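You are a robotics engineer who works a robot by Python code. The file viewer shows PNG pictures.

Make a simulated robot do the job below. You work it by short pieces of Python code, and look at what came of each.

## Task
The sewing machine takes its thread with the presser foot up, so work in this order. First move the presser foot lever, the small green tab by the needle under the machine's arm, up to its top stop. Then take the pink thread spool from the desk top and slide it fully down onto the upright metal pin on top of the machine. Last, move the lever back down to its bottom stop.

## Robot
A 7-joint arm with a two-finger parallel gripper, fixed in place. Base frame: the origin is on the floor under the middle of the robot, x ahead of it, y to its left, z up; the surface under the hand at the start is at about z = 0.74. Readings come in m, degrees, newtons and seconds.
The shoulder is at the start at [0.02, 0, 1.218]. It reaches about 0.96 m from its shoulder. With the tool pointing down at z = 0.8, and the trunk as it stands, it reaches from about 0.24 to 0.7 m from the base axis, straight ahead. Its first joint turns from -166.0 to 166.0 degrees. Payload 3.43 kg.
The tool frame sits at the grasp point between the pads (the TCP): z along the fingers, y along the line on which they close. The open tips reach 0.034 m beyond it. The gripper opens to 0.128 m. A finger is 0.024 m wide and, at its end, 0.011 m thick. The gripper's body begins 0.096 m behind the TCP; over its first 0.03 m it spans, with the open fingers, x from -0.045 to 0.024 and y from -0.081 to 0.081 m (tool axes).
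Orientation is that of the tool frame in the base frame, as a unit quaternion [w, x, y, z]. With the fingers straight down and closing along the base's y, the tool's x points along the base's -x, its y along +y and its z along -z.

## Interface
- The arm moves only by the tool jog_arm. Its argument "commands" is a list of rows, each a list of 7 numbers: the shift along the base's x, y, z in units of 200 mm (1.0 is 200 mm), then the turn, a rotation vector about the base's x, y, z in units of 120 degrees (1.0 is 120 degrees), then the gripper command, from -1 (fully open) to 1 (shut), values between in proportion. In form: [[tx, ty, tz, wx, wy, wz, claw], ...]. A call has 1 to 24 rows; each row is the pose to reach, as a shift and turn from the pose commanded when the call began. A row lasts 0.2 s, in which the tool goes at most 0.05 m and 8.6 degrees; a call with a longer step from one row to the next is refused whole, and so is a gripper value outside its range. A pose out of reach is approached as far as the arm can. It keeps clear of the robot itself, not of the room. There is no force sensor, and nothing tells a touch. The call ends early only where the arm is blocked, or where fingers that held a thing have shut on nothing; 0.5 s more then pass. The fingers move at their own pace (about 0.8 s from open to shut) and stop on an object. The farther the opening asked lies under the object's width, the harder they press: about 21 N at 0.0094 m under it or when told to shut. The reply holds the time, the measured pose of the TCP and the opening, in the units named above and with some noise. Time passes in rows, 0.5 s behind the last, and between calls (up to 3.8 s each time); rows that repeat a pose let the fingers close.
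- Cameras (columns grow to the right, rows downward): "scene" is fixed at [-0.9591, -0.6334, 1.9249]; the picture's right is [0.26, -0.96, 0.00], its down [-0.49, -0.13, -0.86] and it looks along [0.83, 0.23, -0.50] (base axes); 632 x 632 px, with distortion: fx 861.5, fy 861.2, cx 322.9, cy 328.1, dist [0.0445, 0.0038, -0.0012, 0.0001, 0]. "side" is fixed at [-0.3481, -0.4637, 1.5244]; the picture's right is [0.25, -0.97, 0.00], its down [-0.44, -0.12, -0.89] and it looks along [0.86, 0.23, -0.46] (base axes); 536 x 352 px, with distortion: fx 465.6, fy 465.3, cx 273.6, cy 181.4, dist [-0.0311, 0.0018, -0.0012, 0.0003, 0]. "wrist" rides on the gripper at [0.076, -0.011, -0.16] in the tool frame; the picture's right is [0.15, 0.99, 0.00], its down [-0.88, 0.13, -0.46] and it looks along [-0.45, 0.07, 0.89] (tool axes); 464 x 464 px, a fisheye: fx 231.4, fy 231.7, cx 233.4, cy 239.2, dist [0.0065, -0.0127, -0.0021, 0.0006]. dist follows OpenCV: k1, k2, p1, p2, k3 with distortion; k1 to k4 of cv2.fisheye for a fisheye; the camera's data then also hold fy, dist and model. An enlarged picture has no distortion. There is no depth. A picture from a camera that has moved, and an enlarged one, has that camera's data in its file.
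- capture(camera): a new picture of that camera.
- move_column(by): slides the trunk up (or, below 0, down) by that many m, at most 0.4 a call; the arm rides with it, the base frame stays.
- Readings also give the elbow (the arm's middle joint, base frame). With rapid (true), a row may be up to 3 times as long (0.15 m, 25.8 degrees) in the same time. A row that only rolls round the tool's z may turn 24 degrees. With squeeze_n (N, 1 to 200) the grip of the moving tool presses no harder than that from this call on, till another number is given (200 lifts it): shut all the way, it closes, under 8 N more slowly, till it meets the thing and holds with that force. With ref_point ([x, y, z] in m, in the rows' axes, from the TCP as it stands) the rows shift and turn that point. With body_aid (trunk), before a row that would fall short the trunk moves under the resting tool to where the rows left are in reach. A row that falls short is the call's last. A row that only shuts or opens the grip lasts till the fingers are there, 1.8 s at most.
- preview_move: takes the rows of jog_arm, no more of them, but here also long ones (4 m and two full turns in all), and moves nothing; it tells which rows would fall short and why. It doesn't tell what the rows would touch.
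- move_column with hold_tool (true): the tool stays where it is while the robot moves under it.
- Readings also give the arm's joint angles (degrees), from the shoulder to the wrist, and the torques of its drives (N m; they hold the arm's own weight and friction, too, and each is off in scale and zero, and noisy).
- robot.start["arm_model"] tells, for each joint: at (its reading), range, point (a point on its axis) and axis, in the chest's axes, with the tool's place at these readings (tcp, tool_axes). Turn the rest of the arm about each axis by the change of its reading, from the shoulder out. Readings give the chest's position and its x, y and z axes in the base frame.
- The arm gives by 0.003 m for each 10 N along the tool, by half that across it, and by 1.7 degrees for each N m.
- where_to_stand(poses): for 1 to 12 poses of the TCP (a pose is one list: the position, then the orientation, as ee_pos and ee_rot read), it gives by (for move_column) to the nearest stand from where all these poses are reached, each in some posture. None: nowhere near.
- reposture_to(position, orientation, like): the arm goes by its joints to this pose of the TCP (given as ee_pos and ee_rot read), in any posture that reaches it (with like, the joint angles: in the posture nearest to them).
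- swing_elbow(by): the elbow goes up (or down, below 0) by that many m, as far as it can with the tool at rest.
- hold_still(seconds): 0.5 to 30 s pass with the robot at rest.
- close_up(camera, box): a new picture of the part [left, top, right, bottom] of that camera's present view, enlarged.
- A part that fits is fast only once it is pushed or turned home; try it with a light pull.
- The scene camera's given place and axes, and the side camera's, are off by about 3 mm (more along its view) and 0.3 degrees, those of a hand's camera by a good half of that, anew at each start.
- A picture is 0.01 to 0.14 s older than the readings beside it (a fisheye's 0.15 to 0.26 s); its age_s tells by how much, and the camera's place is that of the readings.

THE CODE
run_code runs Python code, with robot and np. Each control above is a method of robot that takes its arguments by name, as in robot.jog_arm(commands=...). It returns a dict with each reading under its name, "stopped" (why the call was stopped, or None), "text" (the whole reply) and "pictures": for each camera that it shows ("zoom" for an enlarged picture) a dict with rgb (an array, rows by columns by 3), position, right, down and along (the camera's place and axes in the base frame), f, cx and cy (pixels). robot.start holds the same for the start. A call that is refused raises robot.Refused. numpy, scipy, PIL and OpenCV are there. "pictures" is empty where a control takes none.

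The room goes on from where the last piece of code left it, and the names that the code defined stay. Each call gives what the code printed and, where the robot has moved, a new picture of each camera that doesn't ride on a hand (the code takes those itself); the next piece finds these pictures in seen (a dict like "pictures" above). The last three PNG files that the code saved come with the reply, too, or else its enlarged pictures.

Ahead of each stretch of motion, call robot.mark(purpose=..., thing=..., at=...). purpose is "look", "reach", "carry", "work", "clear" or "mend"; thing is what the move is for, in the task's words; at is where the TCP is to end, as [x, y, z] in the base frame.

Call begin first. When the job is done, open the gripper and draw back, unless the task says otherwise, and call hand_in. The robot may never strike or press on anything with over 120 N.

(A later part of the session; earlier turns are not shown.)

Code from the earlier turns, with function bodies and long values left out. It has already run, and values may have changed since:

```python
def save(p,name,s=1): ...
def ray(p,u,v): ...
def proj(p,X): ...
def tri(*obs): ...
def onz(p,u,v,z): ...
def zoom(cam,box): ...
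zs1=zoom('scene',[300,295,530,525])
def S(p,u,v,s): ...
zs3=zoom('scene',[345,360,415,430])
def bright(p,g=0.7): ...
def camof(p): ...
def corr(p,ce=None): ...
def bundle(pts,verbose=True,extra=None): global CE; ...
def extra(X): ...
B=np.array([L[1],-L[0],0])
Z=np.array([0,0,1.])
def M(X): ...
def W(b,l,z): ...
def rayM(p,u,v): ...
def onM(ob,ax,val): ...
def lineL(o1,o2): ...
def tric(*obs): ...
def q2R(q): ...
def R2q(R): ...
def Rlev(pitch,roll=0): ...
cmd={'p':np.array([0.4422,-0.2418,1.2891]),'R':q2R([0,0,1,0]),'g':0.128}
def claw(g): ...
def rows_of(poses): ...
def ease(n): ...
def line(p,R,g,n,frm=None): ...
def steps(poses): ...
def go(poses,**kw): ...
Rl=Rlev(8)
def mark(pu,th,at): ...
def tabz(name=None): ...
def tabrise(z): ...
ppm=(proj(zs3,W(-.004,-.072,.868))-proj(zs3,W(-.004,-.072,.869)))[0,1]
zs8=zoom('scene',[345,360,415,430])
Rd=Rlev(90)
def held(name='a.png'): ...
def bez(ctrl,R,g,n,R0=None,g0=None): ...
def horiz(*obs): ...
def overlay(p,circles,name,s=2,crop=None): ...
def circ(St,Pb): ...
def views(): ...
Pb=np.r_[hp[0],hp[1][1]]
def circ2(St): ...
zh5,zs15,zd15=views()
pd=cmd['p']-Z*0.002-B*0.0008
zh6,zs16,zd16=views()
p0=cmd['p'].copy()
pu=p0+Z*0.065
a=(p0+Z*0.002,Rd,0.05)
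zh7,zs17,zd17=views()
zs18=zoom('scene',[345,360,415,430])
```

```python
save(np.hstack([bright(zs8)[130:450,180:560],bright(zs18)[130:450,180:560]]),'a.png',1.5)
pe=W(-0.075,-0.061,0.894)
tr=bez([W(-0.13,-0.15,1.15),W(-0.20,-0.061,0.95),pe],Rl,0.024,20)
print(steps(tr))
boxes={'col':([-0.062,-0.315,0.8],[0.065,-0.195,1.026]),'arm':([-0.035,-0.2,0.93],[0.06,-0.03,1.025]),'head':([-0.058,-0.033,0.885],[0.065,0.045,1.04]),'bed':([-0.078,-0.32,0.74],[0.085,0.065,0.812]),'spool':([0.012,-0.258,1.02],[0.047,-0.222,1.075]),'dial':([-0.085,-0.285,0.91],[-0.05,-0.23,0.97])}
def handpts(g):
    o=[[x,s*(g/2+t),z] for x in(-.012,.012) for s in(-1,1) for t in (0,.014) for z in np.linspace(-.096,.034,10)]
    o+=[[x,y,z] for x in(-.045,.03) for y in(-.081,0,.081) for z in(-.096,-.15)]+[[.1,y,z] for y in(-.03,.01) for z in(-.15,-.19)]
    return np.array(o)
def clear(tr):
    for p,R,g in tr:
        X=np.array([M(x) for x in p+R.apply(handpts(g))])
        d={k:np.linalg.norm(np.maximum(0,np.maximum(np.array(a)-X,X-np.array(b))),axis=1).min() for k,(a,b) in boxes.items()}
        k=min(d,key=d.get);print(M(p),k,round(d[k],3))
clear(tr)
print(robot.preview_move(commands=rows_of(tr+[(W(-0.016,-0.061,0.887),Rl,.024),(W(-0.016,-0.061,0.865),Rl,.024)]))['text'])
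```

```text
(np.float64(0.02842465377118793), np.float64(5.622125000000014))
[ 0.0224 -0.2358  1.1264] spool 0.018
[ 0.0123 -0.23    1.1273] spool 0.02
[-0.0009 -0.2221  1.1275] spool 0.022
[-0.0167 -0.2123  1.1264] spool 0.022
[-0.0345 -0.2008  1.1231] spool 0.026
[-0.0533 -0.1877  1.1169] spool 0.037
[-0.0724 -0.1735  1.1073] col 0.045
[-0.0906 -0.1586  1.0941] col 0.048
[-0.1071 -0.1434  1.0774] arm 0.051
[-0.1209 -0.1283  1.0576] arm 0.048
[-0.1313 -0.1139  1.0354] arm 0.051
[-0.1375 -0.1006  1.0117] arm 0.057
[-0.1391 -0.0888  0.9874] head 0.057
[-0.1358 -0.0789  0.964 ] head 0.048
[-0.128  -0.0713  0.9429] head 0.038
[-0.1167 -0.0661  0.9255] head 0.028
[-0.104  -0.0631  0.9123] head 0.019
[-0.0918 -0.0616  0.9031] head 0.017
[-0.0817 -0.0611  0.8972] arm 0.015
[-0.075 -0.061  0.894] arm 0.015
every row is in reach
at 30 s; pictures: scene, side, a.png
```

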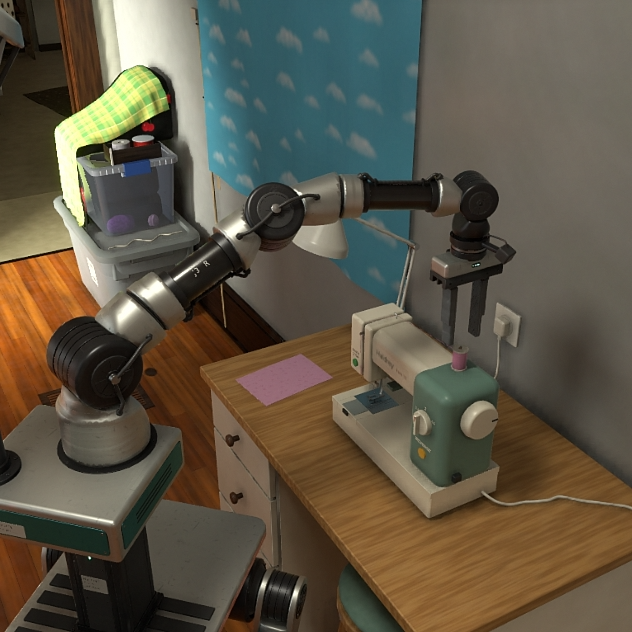

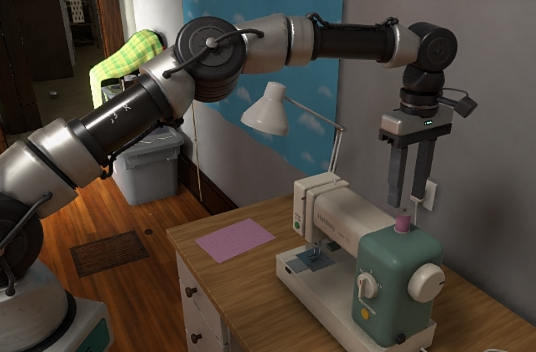

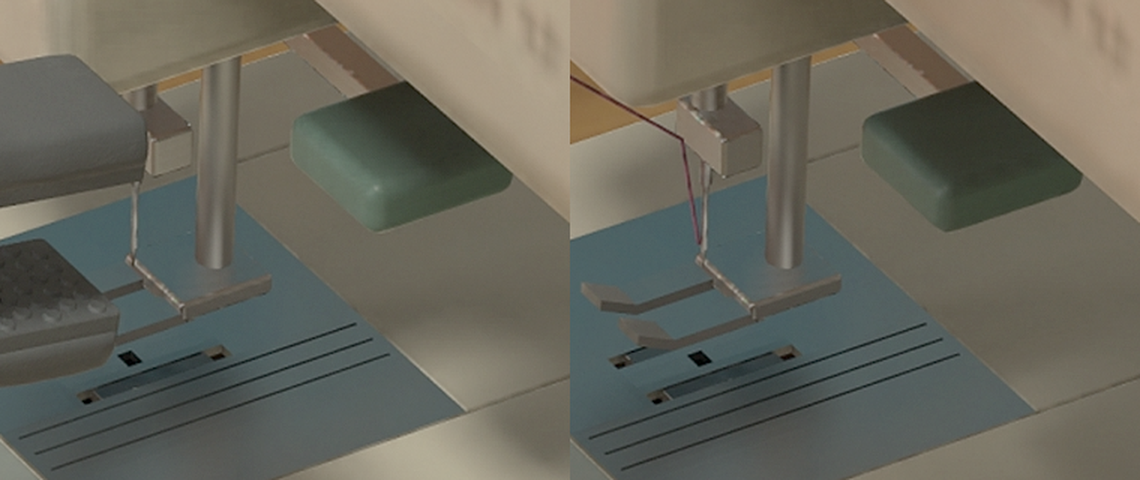

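```python
pi2=W(-0.016,-0.061,0.888)
mark('reach','presser foot lever',pi2)
r=go(tr,squeeze_n=200)
if r['stopped'] is None and np.linalg.norm(np.array(r['ee_pos'])-pe)<0.004:
    r=go(line(pi2,Rl,0.024,6))
zc=tabz('a.png')
zs19=zoom('scene',[345,360,415,430]);save(bright(zs19),'c.png',1.5)
```

```text
stopped None M [-0.0747 -0.0604  0.8942] err mm [0.7 0.2 0.2] deg [-0.14  0.12  0.26] gap 0.024
 q [30.3, 74.9, 5.8, 114.6, -163.4, 92.6, 87.1] tau [-1.93, -18.42, 0.69, -2.03, -0.26, 1.65, -0.18] chest [0.0004, -0.0001, 1.2196]
stopped None M [-0.0164 -0.0606  0.8888] err mm [-0.   0.5  0.8] deg [-0.19  0.02  0.15] gap 0.024
 q [19.3, 76.0, -8.0, 104.9, -157.6, 79.6, 97.4] tau [-1.74, -20.28, -1.99, -2.39, 0.05, 1.49, -0.23] chest [-0.0006, 0.0004, 1.2186]
at 37 s; pictures: scene, side, a.png, c.png
```

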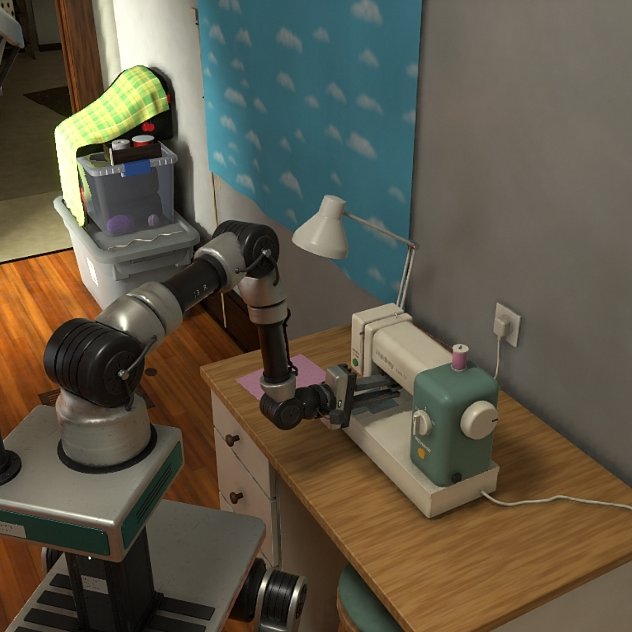

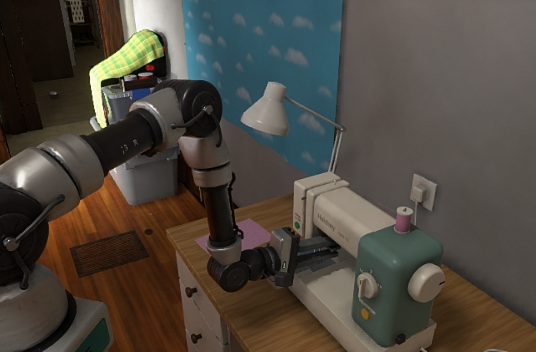

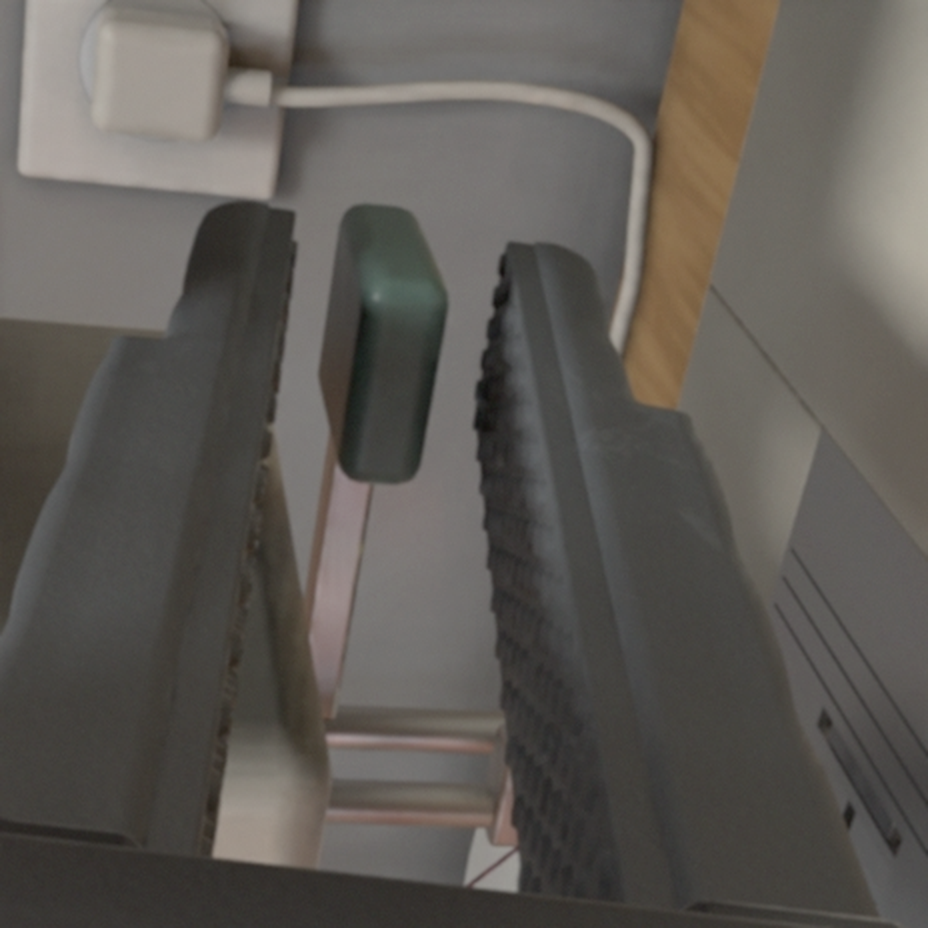

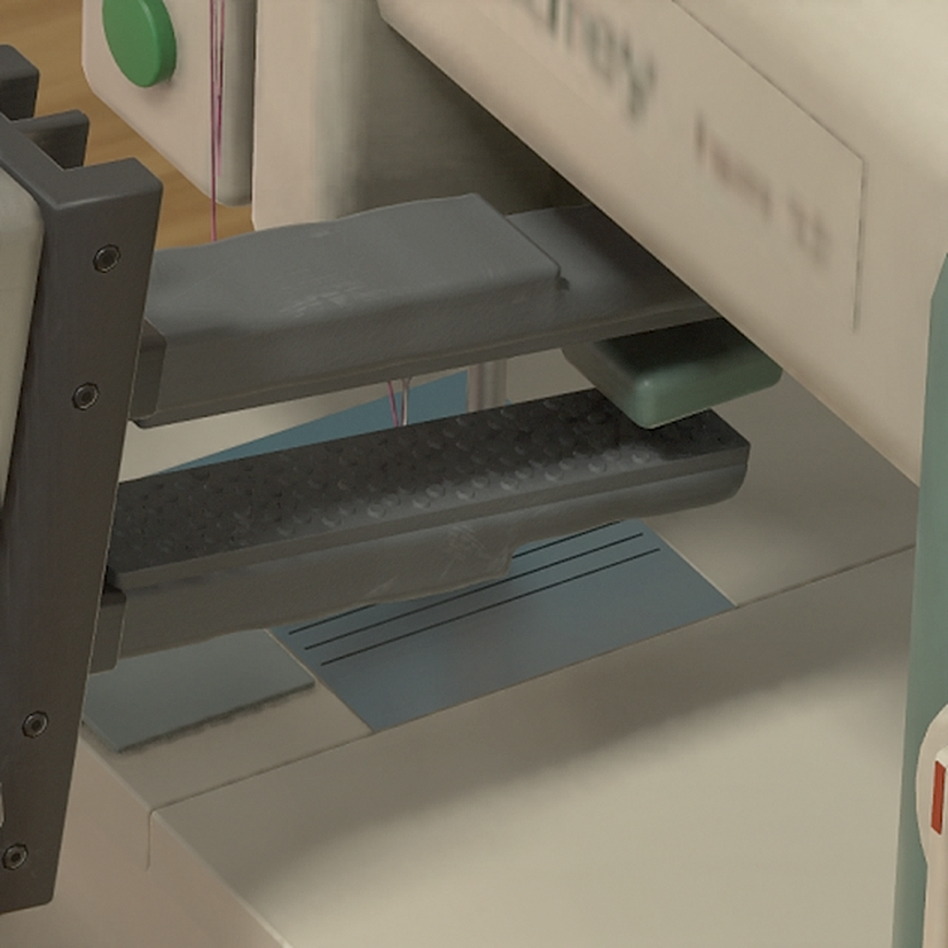

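```python
pdn=W(-0.016,-0.061,0.8678)
mark('work','presser foot lever',pdn)
r=go(line(pdn,Rl,0.024,7))
zc=tabz('a.png')
zs20=zoom('scene',[345,360,415,430]);save(bright(zs20),'c.png',1.5);print((tabrise(zs3)-tabrise(zs20))/ppm)
```

```text
stopped None M [-0.0155 -0.0614  0.8714] err mm [ 0.1 -0.7  3.6] deg [-0.4  -0.33  0.22] gap 0.0259
 q [16.5, 79.7, -10.9, 101.9, -155.3, 79.2, 100.3] tau [-1.27, -15.46, -1.37, -0.45, -0.34, -0.38, -0.18] chest [-0.0008, -0.0002, 1.2184]
-0.2884088891827226
at 39 s; pictures: scene, side, a.png, c.png
```

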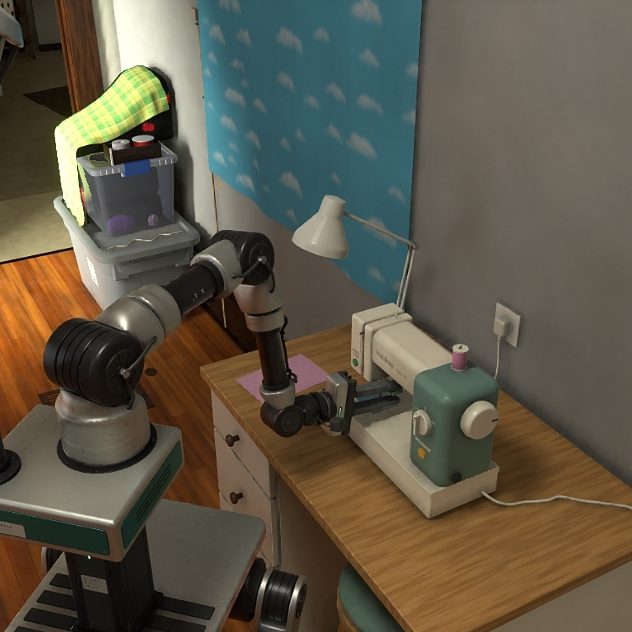

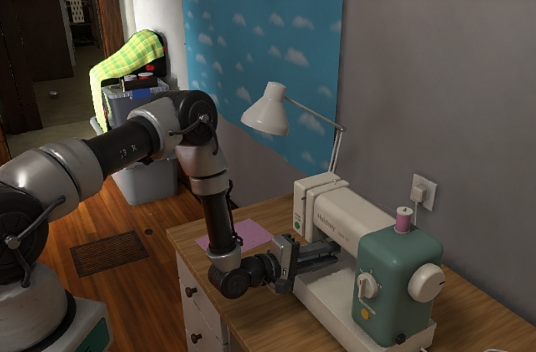

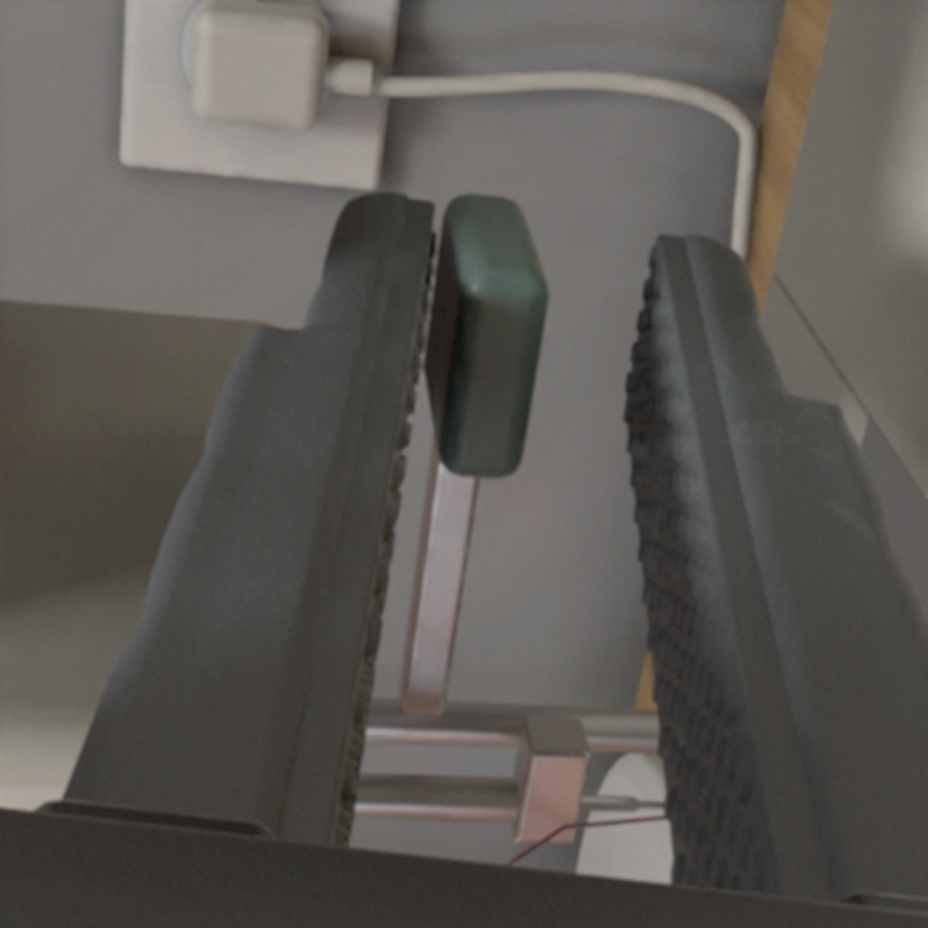

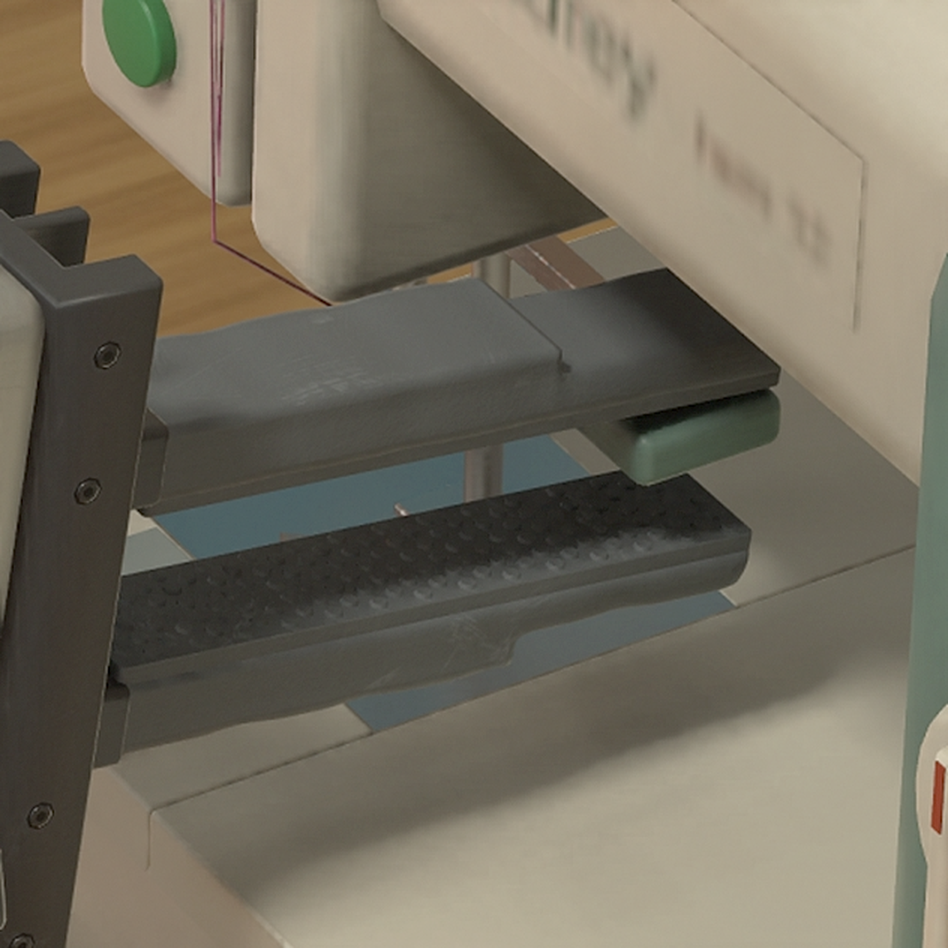

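```python
way=[(-0.016,0.872,8,.024),(-0.019,0.877,8,.024),(-0.030,0.8785,8,.024),(-0.047,0.881,8,.024),(-0.068,0.884,9,.024),(-0.092,0.891,12,.024),(-0.116,0.902,16,.04),(-0.137,0.917,21,.07),(-0.153,0.932,26,.1),(-0.164,0.944,29,.128),(-0.169,0.95,30,.128)]
tr=[(W(b,-0.061,z),Rlev(p),g) for b,z,p,g in way]
clear(tr)
pv=robot.preview_move(commands=rows_of(tr));print(pv['text'])
if 'every row is in reach' in pv['text']:
    mark('clear','presser foot lever',tr[-1][0])
    r=go(tr)
zs21=zoom('scene',[345,360,415,430]);save(np.hstack([bright(zs3),bright(zs21)]),'a.png');print((tabrise(zs3)-tabrise(zs21))/ppm)
zs22=zoom('scene',[300,295,530,525]);save(np.hstack([bright(zs1),bright(zs22)]),'b.png')
```

```text
[-0.016 -0.061  0.872] head 0.016
[-0.019 -0.061  0.877] head 0.016
[-0.03   -0.061   0.8785] head 0.016
[-0.047 -0.061  0.881] head 0.016
[-0.068 -0.061  0.884] head 0.016
[-0.092 -0.061  0.891] head 0.016
[-0.116 -0.061  0.902] head 0.023
[-0.137 -0.061  0.917] head 0.034
[-0.153 -0.061  0.932] head 0.04
[-0.164 -0.061  0.944] head 0.042
[-0.169 -0.061  0.95 ] head 0.045
every row is in reach
stopped None M [-0.1703 -0.0602  0.9501] err mm [-0.3  1.5  0.1] deg [0.08 0.04 0.01] gap 0.1283
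 q [12.6, 49.4, -6.2, 139.6, -156.2, 65.9, 99.1] tau [-0.87, -16.25, -1.05, -1.97, -0.06, 1.32, -0.23] chest [-0.0004, -0.0006, 1.2183]
-0.2884088891827226
at 41 s; pictures: scene, side, a.png, b.png
```

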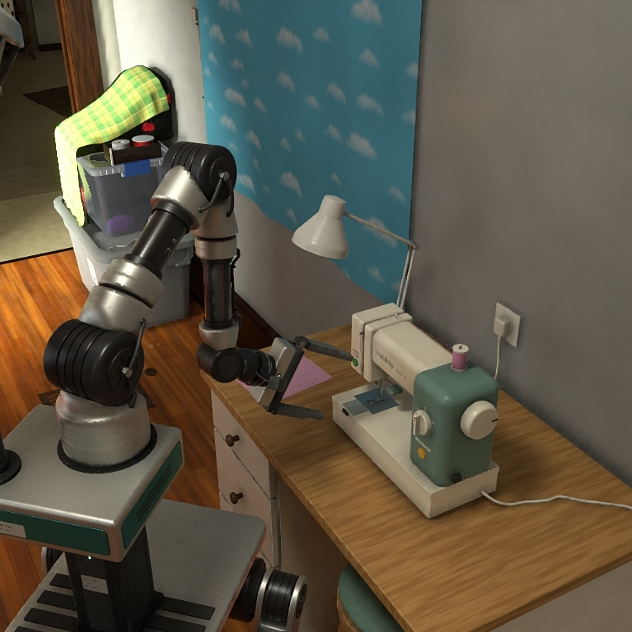

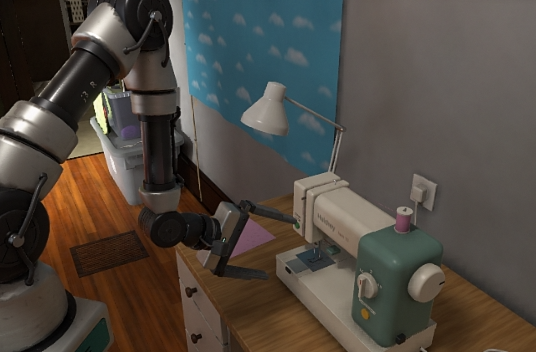

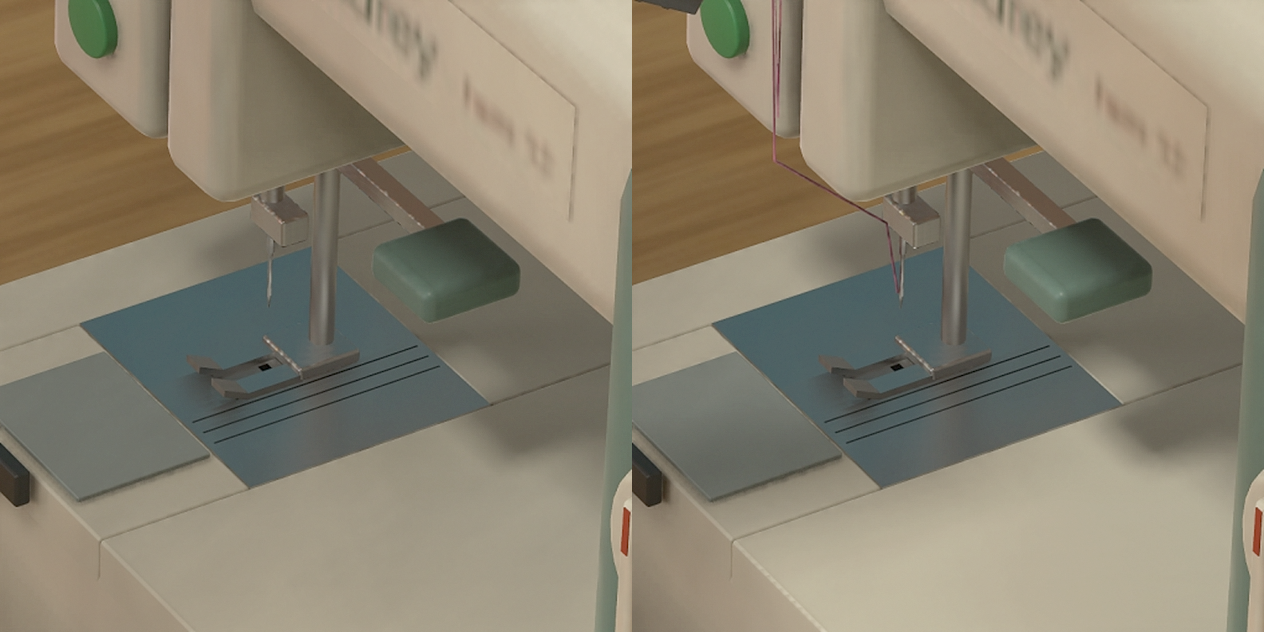

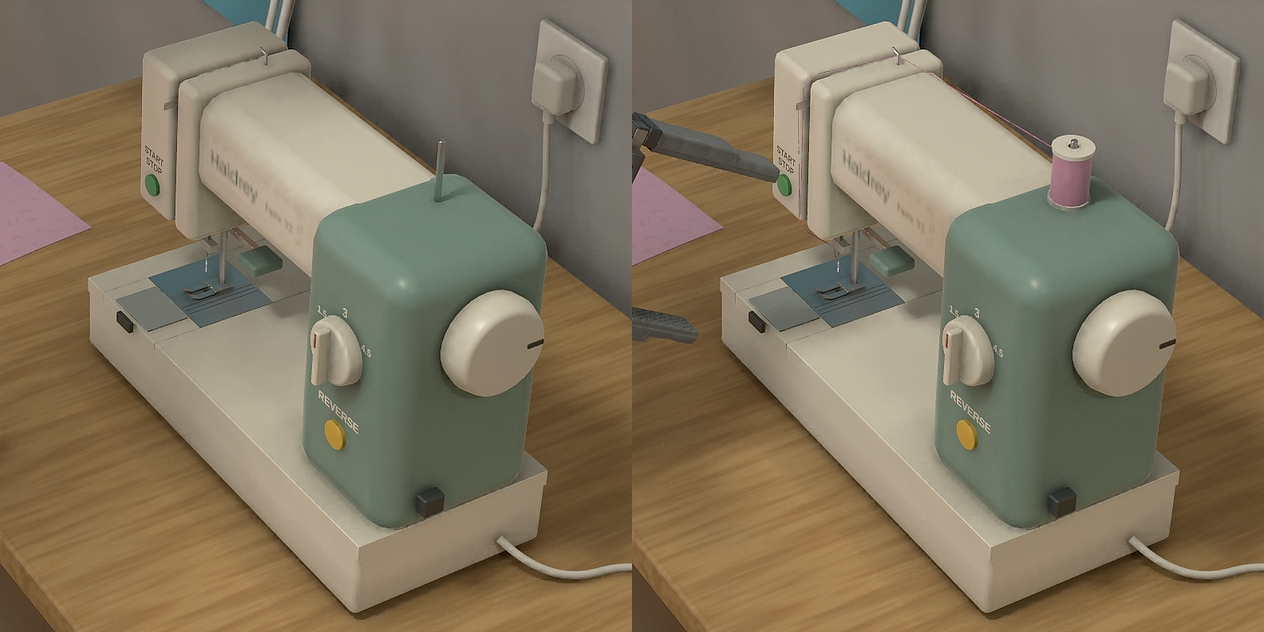

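Request:
hand_in()

```text
Handed in.
```

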